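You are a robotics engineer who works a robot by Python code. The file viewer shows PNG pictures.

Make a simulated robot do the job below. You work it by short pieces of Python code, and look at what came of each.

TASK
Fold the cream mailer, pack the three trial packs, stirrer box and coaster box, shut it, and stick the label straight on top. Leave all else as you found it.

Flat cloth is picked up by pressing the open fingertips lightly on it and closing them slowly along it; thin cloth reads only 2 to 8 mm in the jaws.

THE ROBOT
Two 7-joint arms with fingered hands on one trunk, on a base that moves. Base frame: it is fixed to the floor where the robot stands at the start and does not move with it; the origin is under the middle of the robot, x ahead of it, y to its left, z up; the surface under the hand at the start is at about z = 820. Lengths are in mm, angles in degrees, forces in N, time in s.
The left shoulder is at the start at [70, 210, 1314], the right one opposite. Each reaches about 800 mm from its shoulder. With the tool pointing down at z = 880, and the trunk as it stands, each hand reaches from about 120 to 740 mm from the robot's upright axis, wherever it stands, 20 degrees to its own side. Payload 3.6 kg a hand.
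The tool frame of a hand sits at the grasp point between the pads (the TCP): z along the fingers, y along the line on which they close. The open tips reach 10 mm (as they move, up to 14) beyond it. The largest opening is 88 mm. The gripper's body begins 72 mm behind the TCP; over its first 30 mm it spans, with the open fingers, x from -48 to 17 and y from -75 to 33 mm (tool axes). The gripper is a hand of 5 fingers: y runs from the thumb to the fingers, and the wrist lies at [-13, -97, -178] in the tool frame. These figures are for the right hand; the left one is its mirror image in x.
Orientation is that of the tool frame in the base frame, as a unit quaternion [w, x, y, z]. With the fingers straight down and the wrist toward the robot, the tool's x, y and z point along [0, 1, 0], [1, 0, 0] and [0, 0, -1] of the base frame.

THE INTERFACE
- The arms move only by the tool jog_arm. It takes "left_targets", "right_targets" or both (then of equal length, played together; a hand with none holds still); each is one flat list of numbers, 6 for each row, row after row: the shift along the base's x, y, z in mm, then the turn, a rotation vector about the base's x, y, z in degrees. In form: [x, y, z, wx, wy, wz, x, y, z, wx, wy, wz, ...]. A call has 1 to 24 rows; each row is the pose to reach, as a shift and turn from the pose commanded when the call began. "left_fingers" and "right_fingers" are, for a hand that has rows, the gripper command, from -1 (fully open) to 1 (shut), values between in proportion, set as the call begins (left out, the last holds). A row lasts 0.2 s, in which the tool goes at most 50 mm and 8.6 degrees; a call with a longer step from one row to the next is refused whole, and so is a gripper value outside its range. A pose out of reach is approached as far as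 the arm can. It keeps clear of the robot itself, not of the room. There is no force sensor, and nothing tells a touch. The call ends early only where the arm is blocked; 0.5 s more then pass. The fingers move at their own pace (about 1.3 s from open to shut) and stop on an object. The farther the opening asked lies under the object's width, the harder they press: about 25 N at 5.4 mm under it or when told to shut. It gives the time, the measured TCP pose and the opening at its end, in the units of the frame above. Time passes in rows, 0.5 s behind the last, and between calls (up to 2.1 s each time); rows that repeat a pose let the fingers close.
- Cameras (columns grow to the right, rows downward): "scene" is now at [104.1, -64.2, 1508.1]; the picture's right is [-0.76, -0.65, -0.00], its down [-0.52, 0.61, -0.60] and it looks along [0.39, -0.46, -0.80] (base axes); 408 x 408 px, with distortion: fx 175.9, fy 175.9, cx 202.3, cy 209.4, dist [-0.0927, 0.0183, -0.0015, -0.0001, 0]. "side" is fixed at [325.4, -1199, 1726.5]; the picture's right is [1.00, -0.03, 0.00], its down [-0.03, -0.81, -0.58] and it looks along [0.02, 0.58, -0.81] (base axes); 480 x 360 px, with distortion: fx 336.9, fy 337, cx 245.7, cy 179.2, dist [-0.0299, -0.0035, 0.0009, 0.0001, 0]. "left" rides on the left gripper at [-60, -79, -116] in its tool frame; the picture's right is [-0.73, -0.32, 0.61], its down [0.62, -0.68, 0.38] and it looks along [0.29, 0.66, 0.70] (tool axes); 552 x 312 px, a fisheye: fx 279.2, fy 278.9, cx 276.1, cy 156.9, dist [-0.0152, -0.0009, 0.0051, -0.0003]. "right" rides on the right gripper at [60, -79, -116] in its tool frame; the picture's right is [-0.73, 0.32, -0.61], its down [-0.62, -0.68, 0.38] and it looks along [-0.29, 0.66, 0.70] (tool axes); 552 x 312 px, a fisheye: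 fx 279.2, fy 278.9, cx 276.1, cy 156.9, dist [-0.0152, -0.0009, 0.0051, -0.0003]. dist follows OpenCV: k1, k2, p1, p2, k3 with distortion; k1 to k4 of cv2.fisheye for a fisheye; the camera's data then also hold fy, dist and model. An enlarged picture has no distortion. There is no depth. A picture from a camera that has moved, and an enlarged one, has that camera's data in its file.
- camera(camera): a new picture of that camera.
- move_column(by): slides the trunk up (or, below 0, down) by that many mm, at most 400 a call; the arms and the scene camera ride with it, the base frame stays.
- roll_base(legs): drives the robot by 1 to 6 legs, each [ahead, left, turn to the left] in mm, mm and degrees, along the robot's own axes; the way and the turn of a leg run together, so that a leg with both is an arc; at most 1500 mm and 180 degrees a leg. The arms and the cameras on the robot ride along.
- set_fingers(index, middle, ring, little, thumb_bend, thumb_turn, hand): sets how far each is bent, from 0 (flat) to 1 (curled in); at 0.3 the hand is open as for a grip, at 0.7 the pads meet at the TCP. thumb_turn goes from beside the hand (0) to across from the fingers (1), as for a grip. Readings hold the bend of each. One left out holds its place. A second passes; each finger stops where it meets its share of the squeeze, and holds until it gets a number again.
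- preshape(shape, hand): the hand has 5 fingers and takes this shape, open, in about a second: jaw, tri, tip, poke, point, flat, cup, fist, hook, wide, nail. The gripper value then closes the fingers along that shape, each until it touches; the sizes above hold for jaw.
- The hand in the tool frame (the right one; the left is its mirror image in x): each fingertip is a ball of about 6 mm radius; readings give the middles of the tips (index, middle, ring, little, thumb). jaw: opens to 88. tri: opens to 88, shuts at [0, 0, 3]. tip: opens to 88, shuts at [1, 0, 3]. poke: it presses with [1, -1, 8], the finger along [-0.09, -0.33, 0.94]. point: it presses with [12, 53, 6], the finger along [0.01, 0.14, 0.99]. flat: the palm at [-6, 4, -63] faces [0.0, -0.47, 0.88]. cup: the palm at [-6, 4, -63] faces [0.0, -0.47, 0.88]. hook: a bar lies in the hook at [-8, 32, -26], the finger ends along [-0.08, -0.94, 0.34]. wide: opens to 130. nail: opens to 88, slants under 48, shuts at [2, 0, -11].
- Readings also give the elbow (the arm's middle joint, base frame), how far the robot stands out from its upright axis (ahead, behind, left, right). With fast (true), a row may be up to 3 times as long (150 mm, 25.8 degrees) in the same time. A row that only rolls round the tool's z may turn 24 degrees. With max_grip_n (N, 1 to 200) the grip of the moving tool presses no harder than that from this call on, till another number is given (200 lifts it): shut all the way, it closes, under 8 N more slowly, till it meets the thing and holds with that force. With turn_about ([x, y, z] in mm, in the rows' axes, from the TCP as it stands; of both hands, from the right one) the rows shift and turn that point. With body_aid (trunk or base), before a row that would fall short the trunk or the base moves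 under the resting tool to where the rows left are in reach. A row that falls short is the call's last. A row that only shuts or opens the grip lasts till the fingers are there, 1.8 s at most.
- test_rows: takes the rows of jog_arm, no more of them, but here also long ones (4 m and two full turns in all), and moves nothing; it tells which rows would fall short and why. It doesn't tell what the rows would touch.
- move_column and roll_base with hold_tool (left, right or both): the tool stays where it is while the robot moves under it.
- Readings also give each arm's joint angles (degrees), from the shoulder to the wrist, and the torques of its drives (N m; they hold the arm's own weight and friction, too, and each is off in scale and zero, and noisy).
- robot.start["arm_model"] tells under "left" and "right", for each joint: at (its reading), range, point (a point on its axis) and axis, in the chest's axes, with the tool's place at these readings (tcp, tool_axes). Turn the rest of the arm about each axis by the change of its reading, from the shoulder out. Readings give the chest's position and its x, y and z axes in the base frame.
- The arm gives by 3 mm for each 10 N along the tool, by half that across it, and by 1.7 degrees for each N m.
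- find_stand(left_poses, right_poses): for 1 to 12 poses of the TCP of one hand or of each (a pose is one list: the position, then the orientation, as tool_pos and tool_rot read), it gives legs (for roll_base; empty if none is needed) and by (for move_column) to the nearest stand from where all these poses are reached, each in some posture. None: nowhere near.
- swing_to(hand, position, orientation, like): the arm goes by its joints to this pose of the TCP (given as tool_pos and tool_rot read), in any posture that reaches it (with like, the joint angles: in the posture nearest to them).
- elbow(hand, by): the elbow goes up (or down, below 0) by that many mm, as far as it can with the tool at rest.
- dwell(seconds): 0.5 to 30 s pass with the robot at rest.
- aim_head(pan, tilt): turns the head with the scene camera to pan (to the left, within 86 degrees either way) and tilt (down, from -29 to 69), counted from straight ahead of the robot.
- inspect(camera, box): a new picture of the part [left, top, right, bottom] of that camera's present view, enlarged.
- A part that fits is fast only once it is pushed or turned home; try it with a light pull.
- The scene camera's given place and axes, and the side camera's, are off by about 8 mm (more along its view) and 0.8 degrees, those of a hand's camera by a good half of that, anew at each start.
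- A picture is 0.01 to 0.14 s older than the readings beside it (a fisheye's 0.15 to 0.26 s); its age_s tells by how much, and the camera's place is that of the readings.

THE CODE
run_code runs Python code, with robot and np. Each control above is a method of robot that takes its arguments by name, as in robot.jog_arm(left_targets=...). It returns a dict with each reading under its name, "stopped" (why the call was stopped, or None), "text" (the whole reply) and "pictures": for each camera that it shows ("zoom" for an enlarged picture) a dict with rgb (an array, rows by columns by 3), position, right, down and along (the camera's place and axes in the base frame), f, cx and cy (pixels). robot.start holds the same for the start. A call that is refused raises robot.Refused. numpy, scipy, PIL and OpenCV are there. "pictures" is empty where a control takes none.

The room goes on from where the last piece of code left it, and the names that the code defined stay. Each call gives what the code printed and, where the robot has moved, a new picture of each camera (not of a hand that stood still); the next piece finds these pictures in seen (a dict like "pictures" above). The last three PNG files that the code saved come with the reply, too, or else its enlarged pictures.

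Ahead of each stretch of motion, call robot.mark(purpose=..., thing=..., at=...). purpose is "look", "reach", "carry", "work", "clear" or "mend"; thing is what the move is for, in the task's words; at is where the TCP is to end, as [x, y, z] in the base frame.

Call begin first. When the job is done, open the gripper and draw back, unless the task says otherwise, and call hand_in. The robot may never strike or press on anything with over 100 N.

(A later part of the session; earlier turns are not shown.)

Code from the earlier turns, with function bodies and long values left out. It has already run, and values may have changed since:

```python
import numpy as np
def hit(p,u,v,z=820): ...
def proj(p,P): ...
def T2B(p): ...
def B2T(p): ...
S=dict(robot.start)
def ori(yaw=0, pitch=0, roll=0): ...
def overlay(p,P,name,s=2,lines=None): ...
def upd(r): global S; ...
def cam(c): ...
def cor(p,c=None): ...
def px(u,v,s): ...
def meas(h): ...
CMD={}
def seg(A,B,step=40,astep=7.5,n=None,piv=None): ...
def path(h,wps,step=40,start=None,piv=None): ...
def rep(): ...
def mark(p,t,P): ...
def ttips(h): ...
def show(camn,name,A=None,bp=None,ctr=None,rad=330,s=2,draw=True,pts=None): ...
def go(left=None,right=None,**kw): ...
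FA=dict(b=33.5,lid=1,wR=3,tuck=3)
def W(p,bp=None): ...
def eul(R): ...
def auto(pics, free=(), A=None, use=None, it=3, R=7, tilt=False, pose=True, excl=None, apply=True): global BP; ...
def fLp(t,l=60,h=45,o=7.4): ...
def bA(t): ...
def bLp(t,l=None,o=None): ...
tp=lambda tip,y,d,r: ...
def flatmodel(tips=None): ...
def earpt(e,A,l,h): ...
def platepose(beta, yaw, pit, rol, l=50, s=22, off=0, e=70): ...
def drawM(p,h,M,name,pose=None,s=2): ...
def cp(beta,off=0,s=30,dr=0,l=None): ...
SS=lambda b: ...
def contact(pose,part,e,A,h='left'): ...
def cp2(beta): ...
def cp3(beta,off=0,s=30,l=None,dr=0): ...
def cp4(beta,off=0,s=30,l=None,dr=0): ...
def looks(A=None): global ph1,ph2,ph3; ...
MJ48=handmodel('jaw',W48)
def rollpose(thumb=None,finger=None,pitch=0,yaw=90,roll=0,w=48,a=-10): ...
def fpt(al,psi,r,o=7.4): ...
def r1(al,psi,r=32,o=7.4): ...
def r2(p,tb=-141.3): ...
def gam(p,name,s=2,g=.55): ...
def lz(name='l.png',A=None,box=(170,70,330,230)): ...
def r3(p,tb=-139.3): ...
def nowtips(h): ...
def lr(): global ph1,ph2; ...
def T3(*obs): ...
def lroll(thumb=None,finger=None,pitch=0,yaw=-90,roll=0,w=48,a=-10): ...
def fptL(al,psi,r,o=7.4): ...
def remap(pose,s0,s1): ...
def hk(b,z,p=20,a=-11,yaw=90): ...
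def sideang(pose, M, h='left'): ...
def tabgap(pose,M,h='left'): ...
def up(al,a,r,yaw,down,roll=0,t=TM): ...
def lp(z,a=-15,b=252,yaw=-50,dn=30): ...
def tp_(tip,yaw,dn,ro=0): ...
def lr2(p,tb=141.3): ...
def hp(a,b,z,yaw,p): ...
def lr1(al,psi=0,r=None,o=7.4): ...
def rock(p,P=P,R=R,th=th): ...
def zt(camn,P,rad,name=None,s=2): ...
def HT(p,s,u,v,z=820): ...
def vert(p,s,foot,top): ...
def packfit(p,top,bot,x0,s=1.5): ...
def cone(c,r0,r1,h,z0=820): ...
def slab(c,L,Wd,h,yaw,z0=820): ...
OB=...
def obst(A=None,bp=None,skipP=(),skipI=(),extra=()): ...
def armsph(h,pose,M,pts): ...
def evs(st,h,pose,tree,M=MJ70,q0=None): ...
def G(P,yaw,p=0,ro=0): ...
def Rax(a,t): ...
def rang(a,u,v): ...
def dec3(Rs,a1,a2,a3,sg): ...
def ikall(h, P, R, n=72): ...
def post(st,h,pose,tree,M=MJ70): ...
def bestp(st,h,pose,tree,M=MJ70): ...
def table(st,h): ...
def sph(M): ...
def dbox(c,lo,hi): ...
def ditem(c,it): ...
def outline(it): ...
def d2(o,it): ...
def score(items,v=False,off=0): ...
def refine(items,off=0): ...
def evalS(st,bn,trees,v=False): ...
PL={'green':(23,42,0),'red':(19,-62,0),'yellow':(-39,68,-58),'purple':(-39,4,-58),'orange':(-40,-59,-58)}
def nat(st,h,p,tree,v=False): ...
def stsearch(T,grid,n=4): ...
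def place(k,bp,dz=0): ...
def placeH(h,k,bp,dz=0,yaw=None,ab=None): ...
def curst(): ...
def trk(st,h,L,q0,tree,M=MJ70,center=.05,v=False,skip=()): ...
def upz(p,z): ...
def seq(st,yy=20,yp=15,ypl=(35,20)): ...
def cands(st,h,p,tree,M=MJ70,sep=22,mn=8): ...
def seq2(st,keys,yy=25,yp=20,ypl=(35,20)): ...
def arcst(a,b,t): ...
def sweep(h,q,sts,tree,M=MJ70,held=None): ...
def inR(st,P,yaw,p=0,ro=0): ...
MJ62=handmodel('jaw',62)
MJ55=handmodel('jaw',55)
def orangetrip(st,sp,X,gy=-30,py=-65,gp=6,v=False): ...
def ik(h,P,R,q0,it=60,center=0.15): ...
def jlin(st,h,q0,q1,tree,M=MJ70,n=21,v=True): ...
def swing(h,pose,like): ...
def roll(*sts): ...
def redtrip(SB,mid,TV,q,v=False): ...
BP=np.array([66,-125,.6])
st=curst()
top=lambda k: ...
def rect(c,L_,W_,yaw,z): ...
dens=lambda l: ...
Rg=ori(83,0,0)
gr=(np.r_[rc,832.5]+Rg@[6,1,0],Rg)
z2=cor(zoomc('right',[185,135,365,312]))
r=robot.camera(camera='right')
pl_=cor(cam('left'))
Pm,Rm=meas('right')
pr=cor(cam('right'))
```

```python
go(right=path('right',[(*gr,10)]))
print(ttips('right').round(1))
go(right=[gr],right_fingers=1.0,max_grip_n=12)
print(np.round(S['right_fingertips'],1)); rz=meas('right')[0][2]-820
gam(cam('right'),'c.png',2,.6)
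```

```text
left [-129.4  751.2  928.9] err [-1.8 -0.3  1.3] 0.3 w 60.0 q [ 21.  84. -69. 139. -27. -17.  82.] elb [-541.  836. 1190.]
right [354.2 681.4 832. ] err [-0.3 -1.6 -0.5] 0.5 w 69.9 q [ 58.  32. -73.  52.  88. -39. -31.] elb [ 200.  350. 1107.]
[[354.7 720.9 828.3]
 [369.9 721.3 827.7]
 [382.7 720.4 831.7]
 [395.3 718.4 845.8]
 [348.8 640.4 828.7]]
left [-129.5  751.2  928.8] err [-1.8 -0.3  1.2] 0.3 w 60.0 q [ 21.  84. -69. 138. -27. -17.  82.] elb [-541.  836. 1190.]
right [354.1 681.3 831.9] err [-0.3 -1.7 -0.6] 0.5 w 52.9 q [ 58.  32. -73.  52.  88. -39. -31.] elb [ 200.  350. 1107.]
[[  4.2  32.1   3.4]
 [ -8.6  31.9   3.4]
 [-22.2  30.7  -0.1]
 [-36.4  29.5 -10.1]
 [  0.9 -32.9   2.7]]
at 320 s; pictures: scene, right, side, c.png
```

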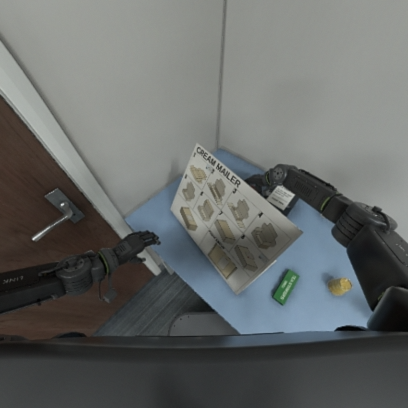

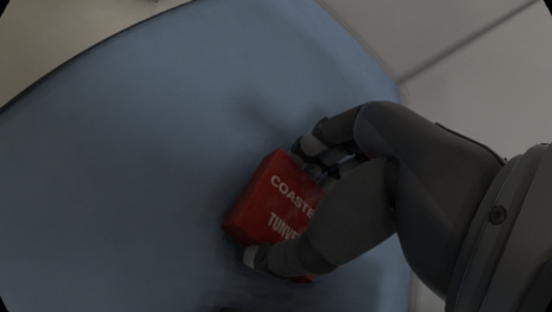

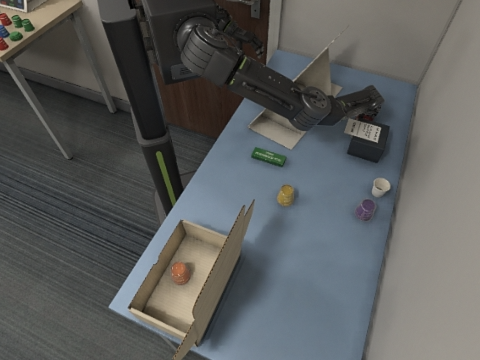

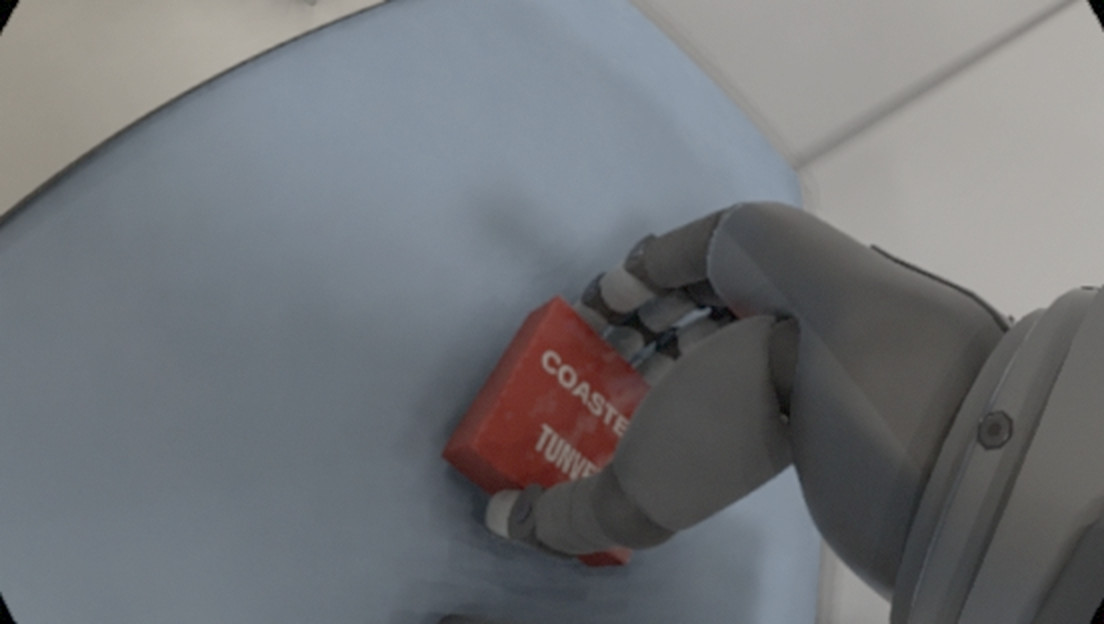

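```python
OB.pop('red',None); tall=obst(FA,BP); tgy=obst(FA,BP,skipI=('green','yellow'))
cv_=inR(st,(405,-335,962),15,0); Lout=path('right',[(gr[0]+[0,2,20],Rg,10),(gr[0]+[-3,6,105],Rg,30),(np.array([305,590,958.]),ori(76,0,0)),cv_])
q,o=trk(st,'right',Lout,S['right_joint angles'],tall,MJ55,0,True); hr=np.array([-6,0,5,42.])
PL.update(red=(18,-62,0),green=(23,44,0),yellow=(-37,-62,25),purple=(-37,70,40))
def sgseq(SG,q,v=False):
    cur=remap(cv_,st,SG); res=[]
    pl=placeH('right','red',BP); gg=G((97-6,372.6,832),92); pg=placeH('right','green',BP); gy=G((208,236,855),25); py=placeH('right','yellow',BP)
    via=(np.array([45,90,950.]),ori(35,0,0))
    for nm,w in[('red',[upz(pl,940),pl,upz(pl,935)]),('>g',[via,upz(gg,900),gg]),('g',[upz(gg,890),via,upz(pg,940),pg,upz(pg,935)]),('>y',[(np.array([80,110,945.]),ori(20,0,0)),upz(gy,910),gy]),('y',[upz(gy,910),(np.array([60,90,955.]),ori(25,0,0)),upz(py,950),py,upz(py,945)])]:
        L=path('right',w,start=cur); cur=L[-1]; q,o=trk(SG,'right',L,q,tgy,MJ55,0); res.append('%s %d %s'%(nm,len(L),o[:,:3].min(0).round().astype(int).tolist()))
    print(SG,res,q.round())
for SG in[(-420,290,0,1244),(-450,280,5,1244),(-440,250,0,1244),(-470,260,8,1244)]:
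    sgseq(SG,q)
    print('   ',[sweep('right',q,[st,m,SG],tall,MJ55,hr) for m in[(-400,350,30,1244),(-440,330,22,1244)]],sweep('right',q,[st,SG],tall,MJ55,hr),sweep('left',np.array(S['left_joint angles']),[st,(-400,350,30,1244),SG],tall))
```

```text
mg [41, 40, 40, 38, 35, 32, 33, 34, 34, 35, 30, 25, 20, 15] 
  hand [14, 14, 15, 16, 29, 47, 42, 46, 54, 52, 53, 47, 46, 56] 
  arm [71, 75, 78, 92, 103, 112, 128, 131, 127, 120, 112, 90, 77, 76] 
  body 262.0 dq 13.0 q [ 54.  94. -78. 129.  54. -38.  36.] E [ 153.   74. 1244.]
(-420, 290, 0, 1244) ['red 11 [22, 2, 64]', '>g 17 [23, 25, 110]', 'g 21 [23, 2, 65]', '>y 12 [25, 16, 62]', 'y 21 [24, 7, 65]'] [ 62.  90. -84.  93. 113. -35. -38.]
    [[56, 15], [46, 15]] [-7] [91, 62]
(-450, 280, 5, 1244) ['red 11 [22, 2, 64]', '>g 17 [26, 25, 110]', 'g 21 [26, 2, 65]', '>y 12 [26, 16, 64]', 'y 21 [26, 7, 67]'] [ 62.  93. -86.  91. 115. -34. -38.]
    [[56, 15], [46, 15]] [11] [91, 91]
(-440, 250, 0, 1244) ['red 10 [23, 2, 64]', '>g 17 [19, 25, 110]', 'g 21 [22, 2, 65]', '>y 12 [22, 16, 64]', 'y 21 [25, 7, 67]'] [ 65.  87. -86.  97. 102. -34. -25.]
    [[56, 15], [46, 15]] [-11] [91, 84]
(-470, 260, 8, 1244) ['red 11 [22, 2, 64]', '>g 17 [26, 25, 110]', 'g 21 [27, 2, 65]', '>y 12 [26, 16, 65]', 'y 21 [28, 7, 68]'] [ 63.  94. -87.  93. 113. -32. -34.]
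    [[56, 15], [46, 15]] [15] [91, 91]
at 320 s; pictures: none, as the robot has not moved
```

```python
SG=(-455,275,6,1244); mid=(-400,350,30,1244)
mark('carry','coaster box',placeH('right','red',BP)[0])
go(right=Lout)
print(sweep('right',np.array(S['right_joint angles']),[st,mid,SG],tall,MJ55),sweep('left',np.array(S['left_joint angles']),[st,mid,SG],tall))
gam(cam('right'),'c.png',2,.6)
```

```text
left [-129.4  750.9  928.7] err [-1.7 -0.6  1.1] 0.3 w 60.0 q [ 21.  84. -69. 138. -26. -17.  81.] elb [-539.  838. 1190.]
right [263.3 423.2 958.1] err [ 0.2 -3.5 -3.9] 0.3 w 52.5 q [ 51.  94. -75. 129.  53. -37.  36.] elb [ 150.   73. 1245.]
[60, 45] [91, 91]
at 323 s; pictures: scene, right, side, c.png
```

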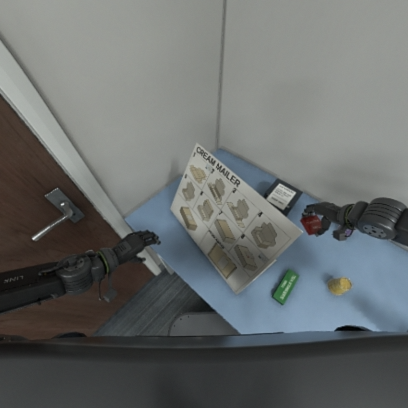

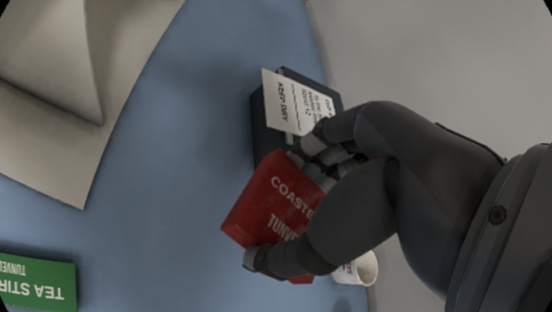

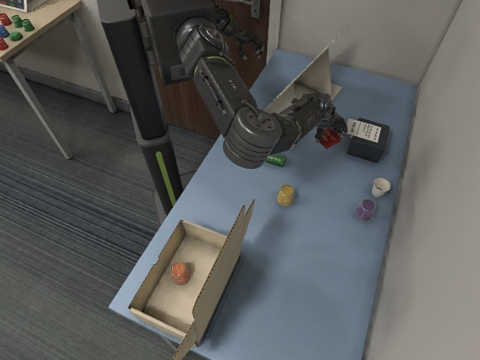

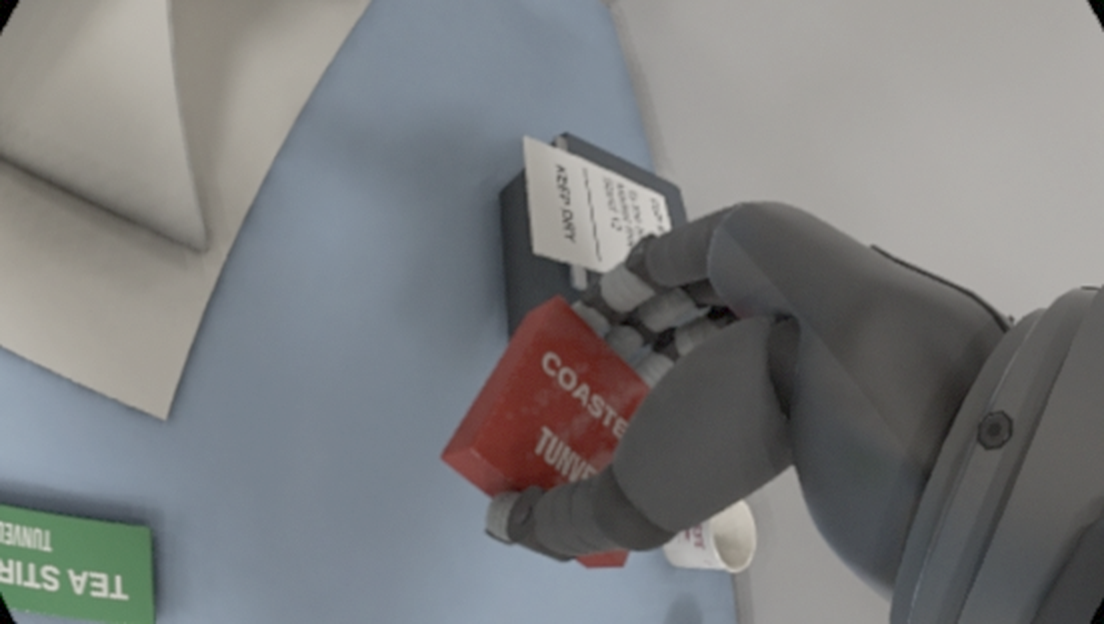

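```python
roll(mid,SG); st=curst()
pb=show('scene','b.png',rad=230); pc=show('side','a.png',rad=230)
pr=cor(cam('right')); Pm,Rm=meas('right')
cs_=np.array([(B2T(hit(pr,*px(u,v,2),Pm[2]-rz+15))-Pm)@Rm for u,v in((558,297),(472,452),(624,566))]); print(cs_.round(1),(cs_[0]+cs_[2])/2)
```

```text
stand [-457.5  275.2    5.5 1242.4] took 3.0
left [-132.7  476.   930.3] err [0. 0. 0.] 0.0 w 60.0 q [ 21.  84. -69. 138. -26. -17.  81.] elb [-407.  798. 1189.]
right [-23.2 -22.3 957.8] err [0. 0. 0.] 0.0 w 52.4 q [ 51.  94. -75. 129.  54. -37.  36.] elb [-327. -231. 1245.]
[[ 17.7  30.1  -3.1]
 [ 19.7 -27.5  -3.2]
 [-36.  -30.7  -3. ]] [-9.16225126 -0.28314529 -3.0741418 ]
at 326 s; pictures: scene, right, left, side, b.png, a.png
```

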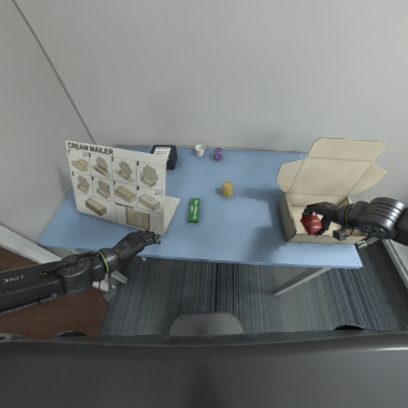

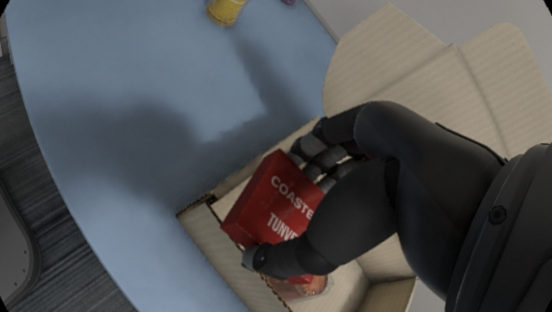

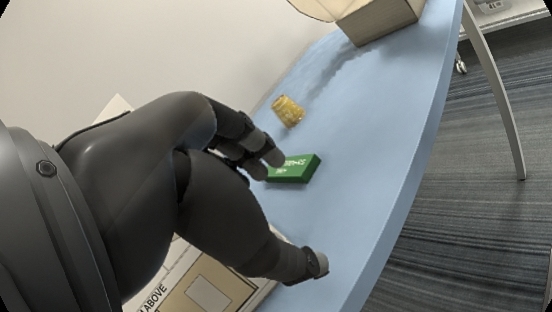

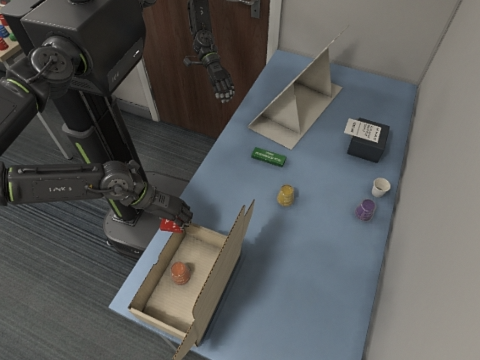

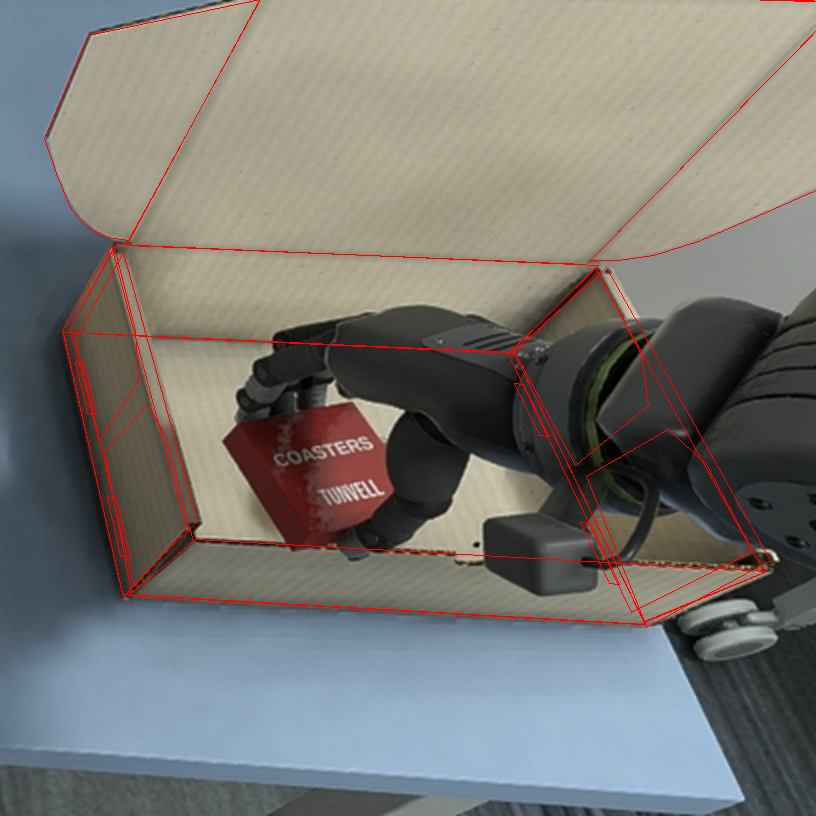

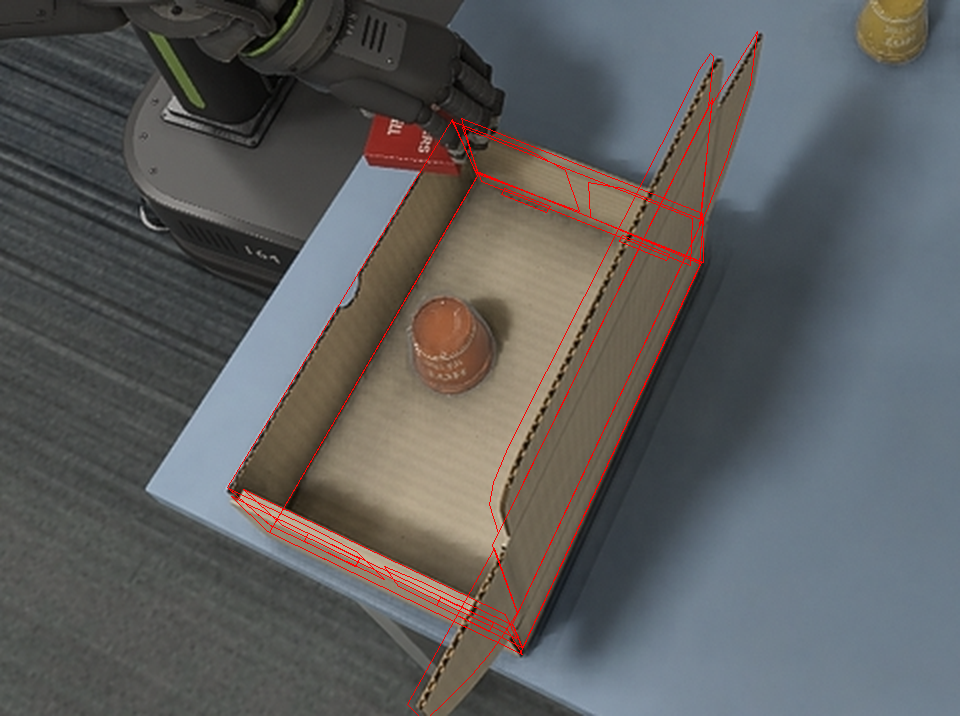

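```python
Rp=ori(BP[2]+1.5,0,0); pl=(W((24,-64,823+rz+.7))+Rp@[9,0,0],Rp)
L=path('right',[(pl[0]+[-12,12,100],Rp),(pl[0]+[-3,0,60],Rp,30),(pl[0]+[0,0,9],Rp,20)])
trk(st,'right',L+[pl],S['right_joint angles'],tall,MJ62,0,True)
go(right=L)
e=meas('right')[0]-CMD['right'][0]; pl2=(pl[0]-np.clip(e,-4,4),Rp)
go(right=seg(CMD['right'],pl2,n=2)); print((meas('right')[0]-pl[0]).round(1))
pb=show('scene','b.png',ctr=W((0,-40,850)),rad=150,draw=False); gam(cam('right'),'c.png',2,.6)
```

```text
mg [22, 28, 35, 43, 47, 50, 52, 54, 56, 58, 59] 
  hand [45, 41, 44, 44, 26, 20, 15, 13, 11, 9, 3] 
  arm [191, 183, 175, 156, 137, 131, 126, 109, 92, 75, 66] 
  body 298.0 dq 8.0 q [ 46.  74. -78.  76.  75. -22.  14.] E [-254. -202. 1169.]
left [-132.3  475.9  928.3] err [ 0.5 -0.1 -2. ] 0.2 w 60.0 q [ 21.  84. -69. 138. -27. -17.  81.] elb [-407.  798. 1189.]
right [  89.9 -180.7  844.3] err [-0.4 -1.  -0.3] 0.1 w 52.3 q [ 44.  75. -74.  78.  74. -23.  15.] elb [-256. -206. 1173.]
left [-132.5  475.9  928.4] err [ 0.3 -0.1 -1.9] 0.1 w 60.0 q [ 21.  84. -69. 138. -27. -17.  81.] elb [-407.  798. 1189.]
right [  93.3 -179.5  834.8] err [ 2.6 -0.7 -1.1] 0.2 w 52.3 q [ 44.  74. -74.  77.  74. -22.  15.] elb [-257. -202. 1165.]
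[ 3.   0.3 -0.8]
at 330 s; pictures: scene, right, side, b.png, c.png
```

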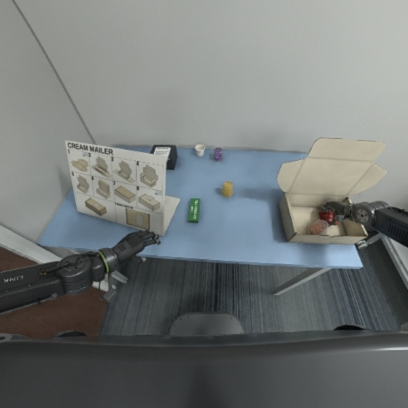

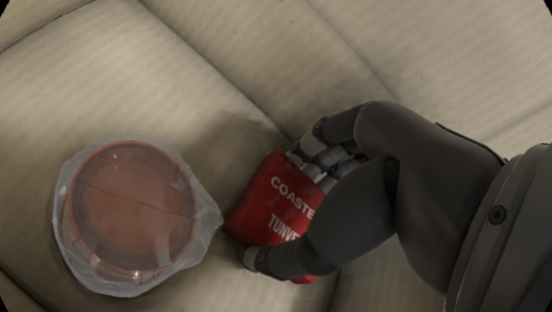

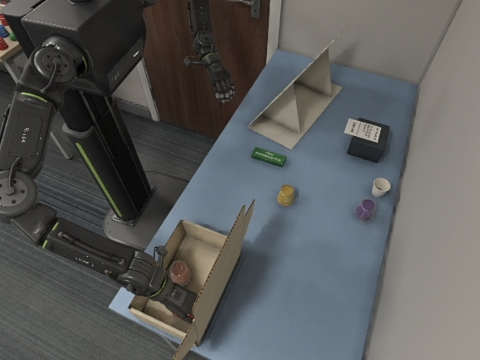

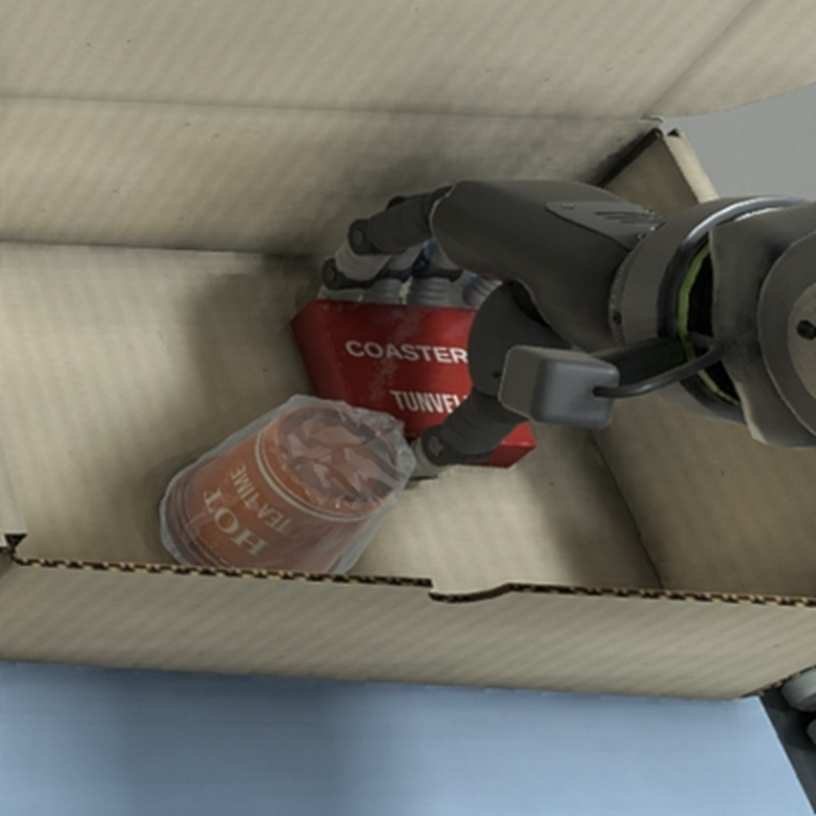

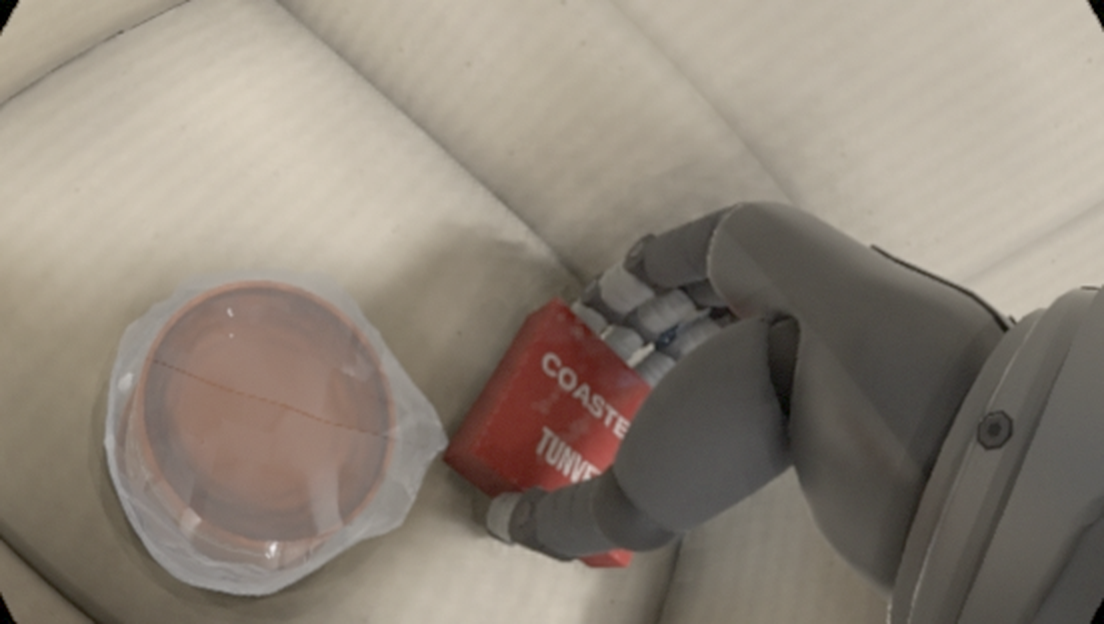

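```python
OB['red']=slab(W((27,-64,0)),57,57,15,0,823); tgy=obst(FA,BP,skipI=('green',))
zg=zt('scene',(97,372,835),90,'a.png',2); overlay(zg,None,'a.png',2,[dens(rect((97.3,372.6),114,38.5,2,835))])
Rg=ori(92,0,0); gg=(np.array([97.3,372.6,832.5])+Rg@[4,0,0],Rg); P,R=CMD['right']
L=[(P,R)]*2+path('right',[(P+[-2,0,22],R,11),(P+[-8,0,90],R,30),(np.array([50,-20,948.]),ori(22,0,0)),(np.array([70,200,940.]),ori(62,0,0)),(gg[0]+[0,-10,65],Rg),(gg[0]+[0,0,32],Rg,25)])
q,o=trk(st,'right',L+[gg],S['right_joint angles'],tgy,MJ62,0,True)
mark('reach','stirrer box',gg[0])
go(right=L,right_fingers=-0.4)
pr=cor(cam('right')); overlay(pr,T2B(ttips('right')),'c.png',2,[dens(rect((97.3,372.6),114,38.5,2,835))]); print(ttips('right').round(1))
z1=zt('side',(97,372,850),100); overlay(z1,T2B(ttips('right')),'b.png',2,[dens(rect((97.3,372.6),114,38.5,2,835))])
```

```text
mg [59, 59, 58, 57, 56, 54, 51, 48, 47, 44, 39, 35, 31, 31, 32, 33, 33, 32, 30, 29, 28, 27, 26, 23, 24, 26, 27] 
  hand [-1, -1, -2, 3, 10, 14, 18, 21, 25, 29, 34, 39, 37, 37, 35, 40, 63, 84, 93, 88, 92, 105, 88, 64, 66, 52, 33] 
  arm [67, 67, 74, 81, 88, 110, 129, 132, 137, 142, 146, 150, 154, 144, 133, 123, 117, 112, 106, 101, 104, 109, 118, 133, 133, 130, 111] 
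  body 205.0 dq 11.0 q [ 59.   8. -75.  50.  92. -54. -59.] E [-100.   87. 1089.]
left [-131.6  477.9  929.3] err [ 1.2  2.  -1. ] 0.2 w 60.0 q [ 21.  84. -69. 139. -26. -17.  81.] elb [-407.  798. 1189.]
right [ 96.5 370.6 864.7] err [ 3.2 -1.9  0.2] 0.2 w 62.2 q [ 62.  11. -76.  57.  91. -55. -53.] elb [ -92.   70. 1103.]
[[ 91.  406.3 861. ]
 [104.4 408.  861.3]
 [118.3 408.4 865. ]
 [131.3 409.6 875.2]
 [ 97.8 332.4 861.7]]
at 337 s; pictures: scene, right, side, a.png, c.png, b.png
```

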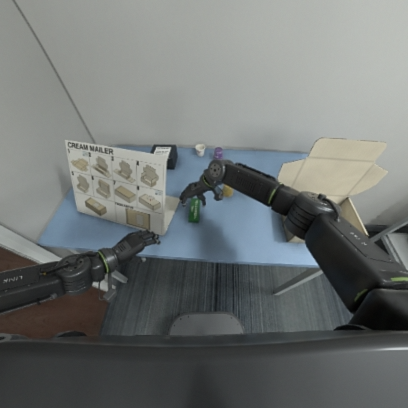

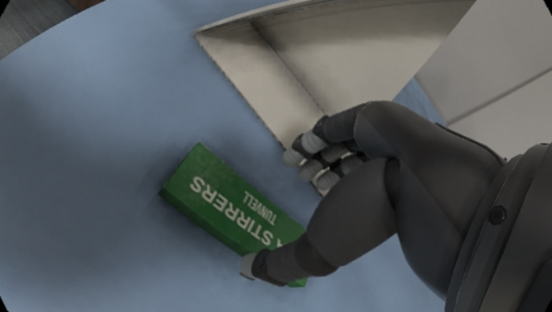

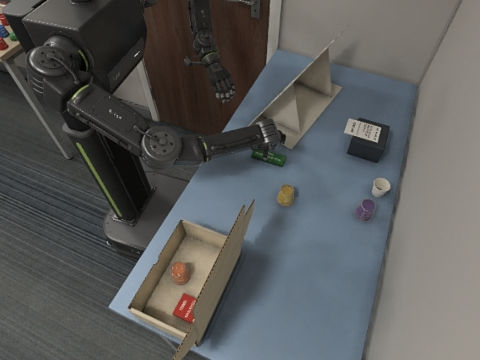

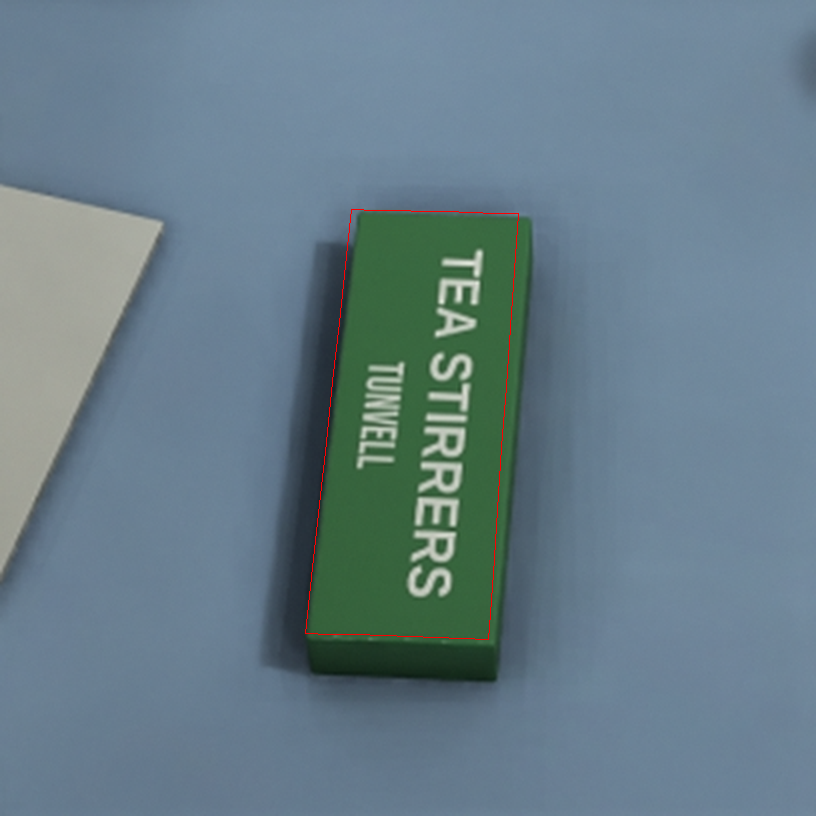

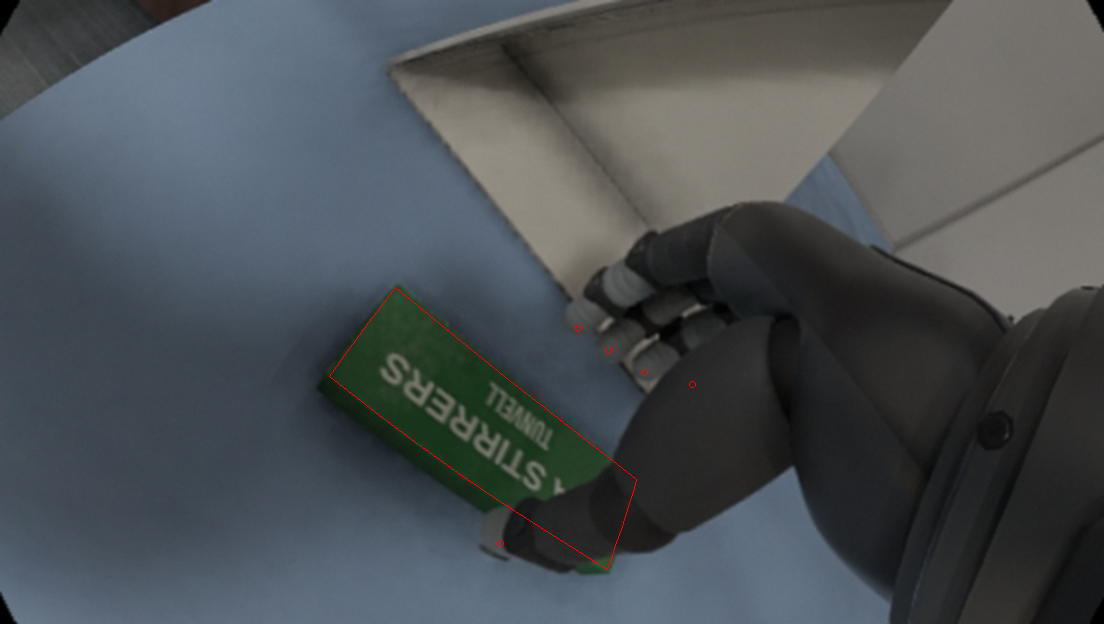

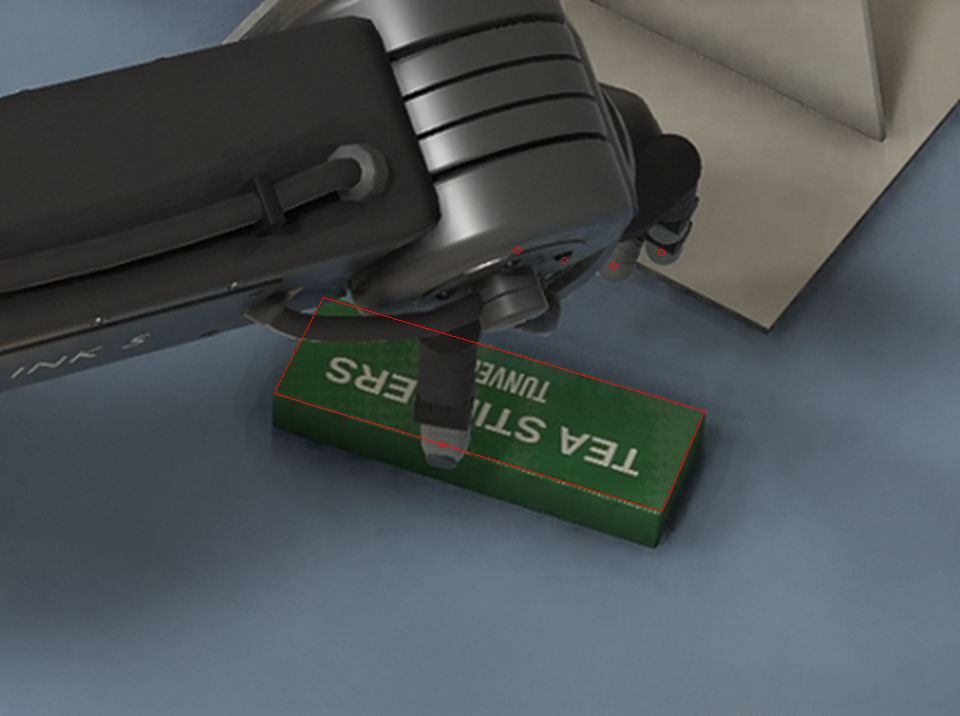

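```python
gg=(gg[0]+[0,1,0],Rg)
go(right=path('right',[(*gg,12)]))
go(right=[gg],right_fingers=1.0,max_grip_n=12)
print(np.round(S['right_fingertips'],1)); rz=meas('right')[0][2]-820
z1=zt('side',(97,372,850),100); overlay(z1,T2B(ttips('right')),'b.png',2,[dens(rect((97.3,372.6),114,38.5,2,835))])
```

```text
left [-131.6  477.9  929.3] err [ 1.2  2.  -1. ] 0.2 w 60.0 q [ 21.  84. -70. 139. -26. -17.  81.] elb [-407.  798. 1189.]
right [ 95.3 374.8 831.4] err [ 2.   1.4 -1.1] 0.2 w 62.2 q [ 59.   8. -76.  51.  92. -53. -58.] elb [ -99.   87. 1085.]
left [-131.6  477.9  929.3] err [ 1.2  2.  -1. ] 0.2 w 60.0 q [ 21.  84. -70. 139. -26. -17.  81.] elb [-407.  798. 1189.]
right [ 95.3 374.8 831.3] err [ 2.   1.3 -1.2] 0.2 w 34.2 q [ 59.   8. -76.  51.  91. -53. -58.] elb [ -99.   87. 1085.]
[[  5.7  21.5   3.4]
 [-10.5  21.8   2.7]
 [-23.   21.    0.2]
 [-35.3  19.2 -11.1]
 [  0.7 -24.9   3.8]]
at 340 s; pictures: scene, right, side, b.png
```

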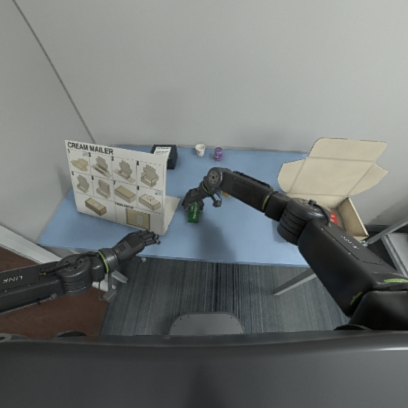

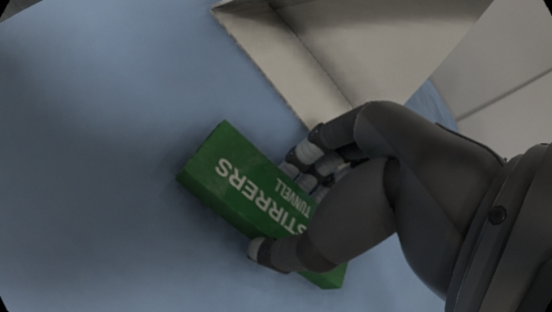

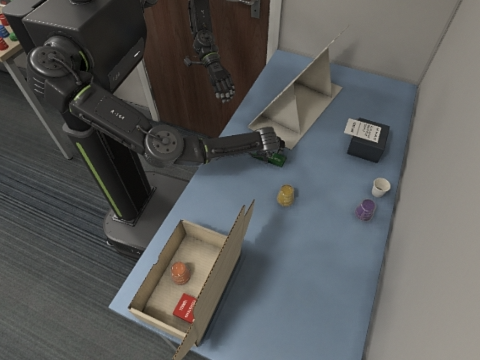

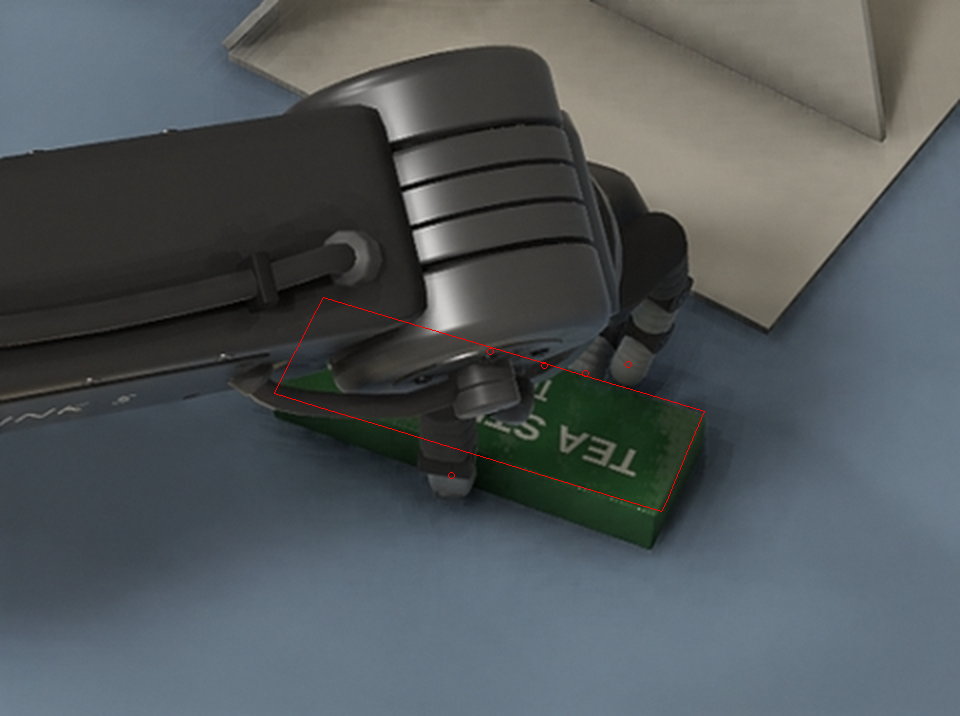

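```python
OB.pop('green'); tall=obst(FA,BP)
Rp=ori(BP[2]+2,0,0); pl=(W((27,46,823+rz+.7))+Rp@[1,1.5,0],Rp)
L=path('right',[(gg[0]+[0,-2,18],Rg,9),(gg[0]+[-5,-25,70],Rg,32),(np.array([60,170,945.]),ori(50,0,0)),(np.array([65,10,948.]),ori(12,0,0)),(pl[0]+[-8,6,100],Rp,35),(pl[0]+[-2,0,60],Rp,30),(pl[0]+[0,0,9],Rp,20)])
q,o=trk(st,'right',L+[pl],S['right_joint angles'],tall,MJ48,0,True)
hp_=slab((-1,-1.5),114,38.5,15,0,-3.5); print('held',[round(tall.query(hp_@p[1].T+p[0])[0].min()) for p in L])
mark('carry','stirrer box',pl[0])
go(right=L)
pr=cor(cam('right')); gam(pr,'c.png',2,.6); pb=show('scene','b.png',ctr=W((0,20,850)),rad=150,draw=False); pz=zt('side',W((0,20,860)),150,'a.png',2)
```

```text
mg [27, 27, 26, 25, 23, 26, 29, 30, 31, 31, 31, 31, 31, 30, 29, 29, 29, 33, 35, 37, 40, 42, 44, 46, 48, 49] 
  hand [41, 46, 50, 75, 75, 99, 102, 91, 92, 101, 94, 74, 53, 35, 33, 34, 36, 31, 26, 20, 16, 12, 11, 9, 8, 3] 
  arm [116, 121, 126, 130, 125, 117, 111, 108, 109, 117, 129, 133, 134, 135, 138, 142, 145, 140, 134, 128, 124, 120, 109, 92, 76, 67] 
  body 207.0 dq 11.0 q [ 44.  69. -74.  90.  44. -32.  46.] E [-241. -191. 1152.]
held [52, 54, 56, 78, 93, 73, 66, 67, 74, 95, 87, 69, 53, 41, 35, 36, 36, 32, 28, 29, 20, 23, 23, 21, 11]
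left [-132.6  477.1  929.7] err [ 0.1  1.2 -0.6] 0.1 w 60.0 q [ 21.  84. -70. 139. -26. -17.  81.] elb [-406.  797. 1188.]
right [ 94.9 -77.2 844.5] err [0.9 0.4 0.5] 0.2 w 32.2 q [ 46.  71. -76.  92.  45. -34.  47.] elb [-245. -194. 1160.]
at 347 s; pictures: scene, right, side, c.png, b.png, a.png
```

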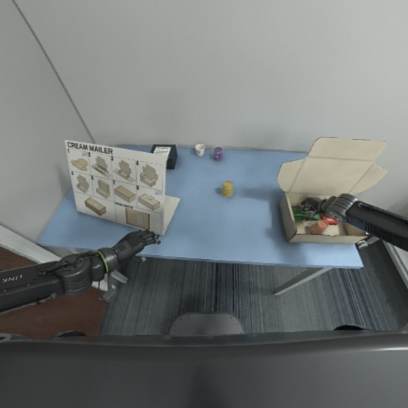

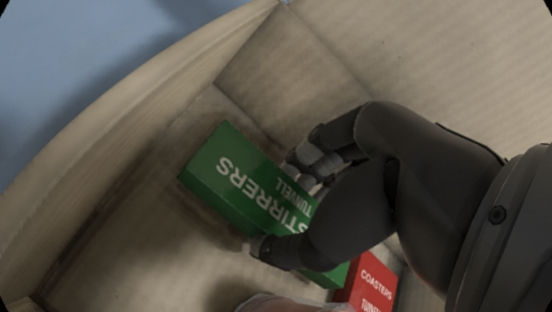

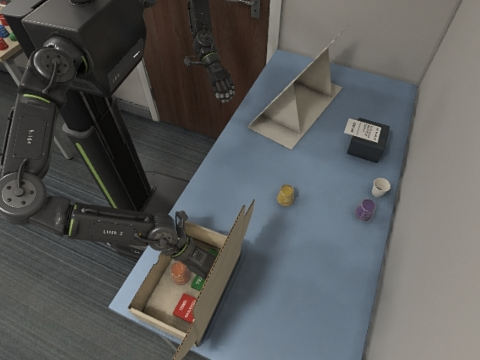

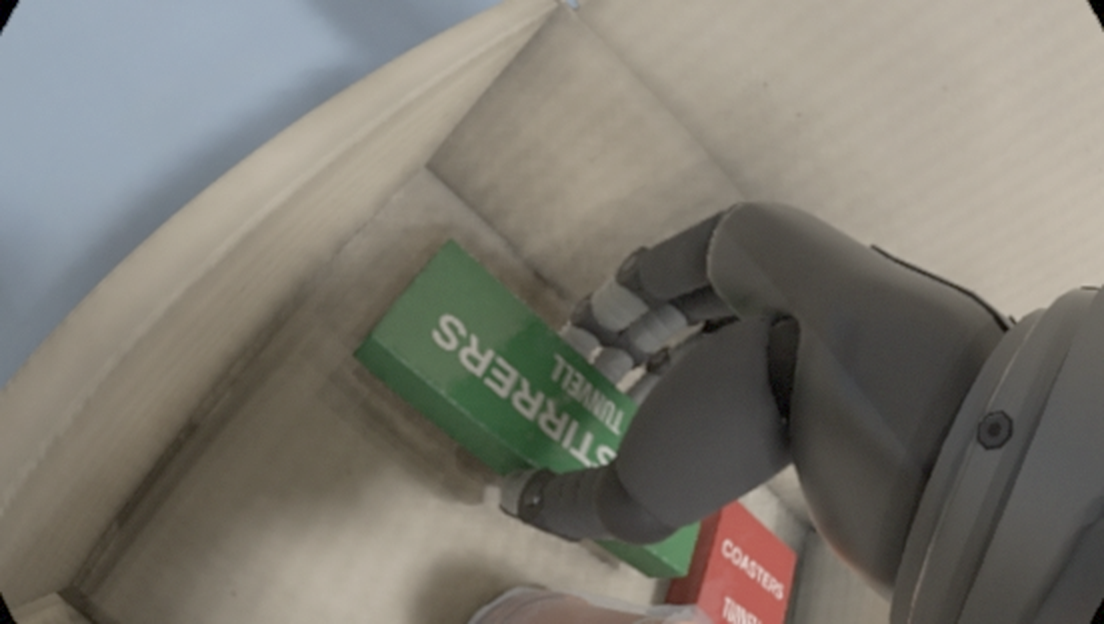

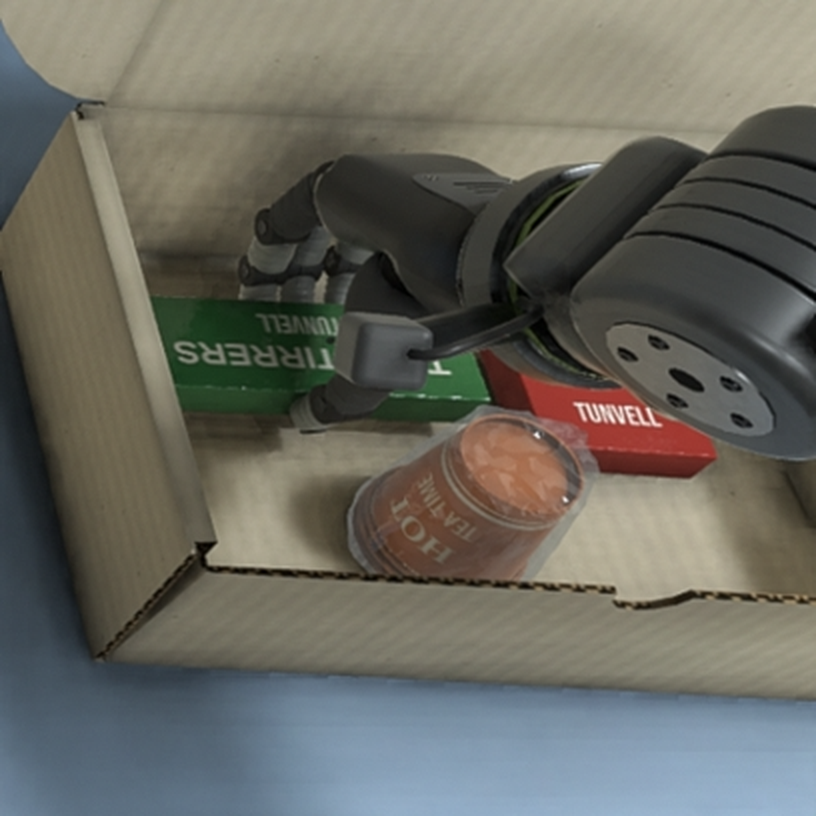

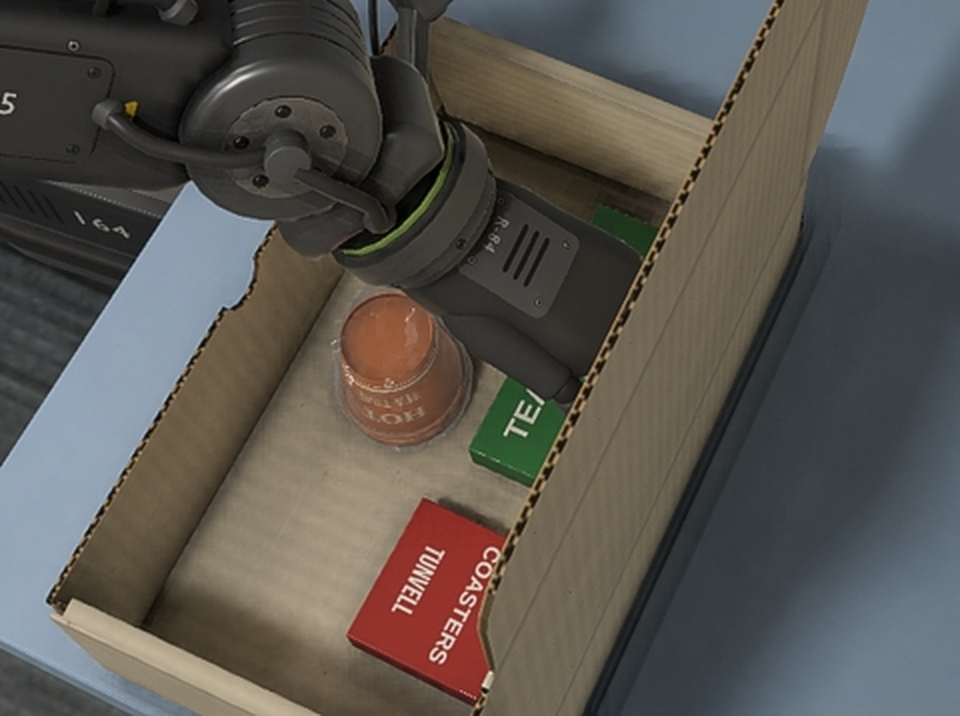

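```python
go(right=seg(CMD['right'],(pl[0]-[1,0,.3],Rp),n=2),quiet=True); print((meas('right')[0]-pl[0]).round(1))
OB['green']=slab(W((28,46,0)),114,38.5,15,90,823); ty=obst(FA,BP,skipI=('yellow',))
Rg=ori(25,0,0); gy=(np.array([208,235.5,855.])+Rg@[2,0,0],Rg); P,R=CMD['right']
L=[(P,R)]*2+path('right',[(P+[-1,0,22],R,11),(P+[-8,0,92],R,30),(np.array([62,40,945.]),ori(10,0,0)),(np.array([85,150,940.]),ori(18,0,0)),(gy[0]+[-15,-8,62],Rg),(gy[0]+[0,0,42],Rg,25)])
q,o=trk(st,'right',L+[gy],S['right_joint angles'],ty,MJ55,0,True)
mark('reach','yellow trial pack',gy[0])
go(right=L,right_fingers=-0.27)
pr=cor(cam('right')); overlay(pr,T2B(OB['yellow'][::3]),'c.png',2); print(ttips('right').round(1))
z1=zt('side',(208,236,860),100); overlay(z1,T2B(np.vstack([ttips('right'),OB['yellow'][:24]])),'b.png',2)
```

```text
[-0.3  0.1  0.9]
  mg [49, 49, 48, 48, 47, 44, 42, 39, 36, 33, 30, 26, 23, 21, 19, 21, 23, 26, 29, 30, 32, 38] 
  hand [3, 3, 6, 8, 9, 12, 16, 19, 24, 27, 30, 38, 29, 28, 55, 63, 72, 75, 74, 71, 69, 63] 
  arm [66, 66, 73, 81, 88, 110, 125, 129, 134, 139, 144, 150, 146, 143, 139, 117, 100, 88, 81, 76, 72, 66] 
  body 244.0 dq 11.0 q [ 61.  22. -77.  61.  50. -43.  27.] E [ -99.   11. 1105.]
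left [-132.4  478.   929.5] err [ 0.4  2.  -0.8] 0.1 w 60.0 q [ 21.  84. -69. 139. -27. -17.  81.] elb [-406.  797. 1188.]
right [208.5 237.1 898.1] err [ 1.4 -0.2  1.1] 0.2 w 58.4 q [ 63.  25. -74.  68.  50. -50.  28.] elb [ -93.   -3. 1117.]
[[236.7 256.1 893.4]
 [242.9 243.4 893.9]
 [249.  231.  898.6]
 [255.7 219.8 909.4]
 [177.2 222.3 894.9]]
at 354 s; pictures: scene, right, side, c.png, b.png
```

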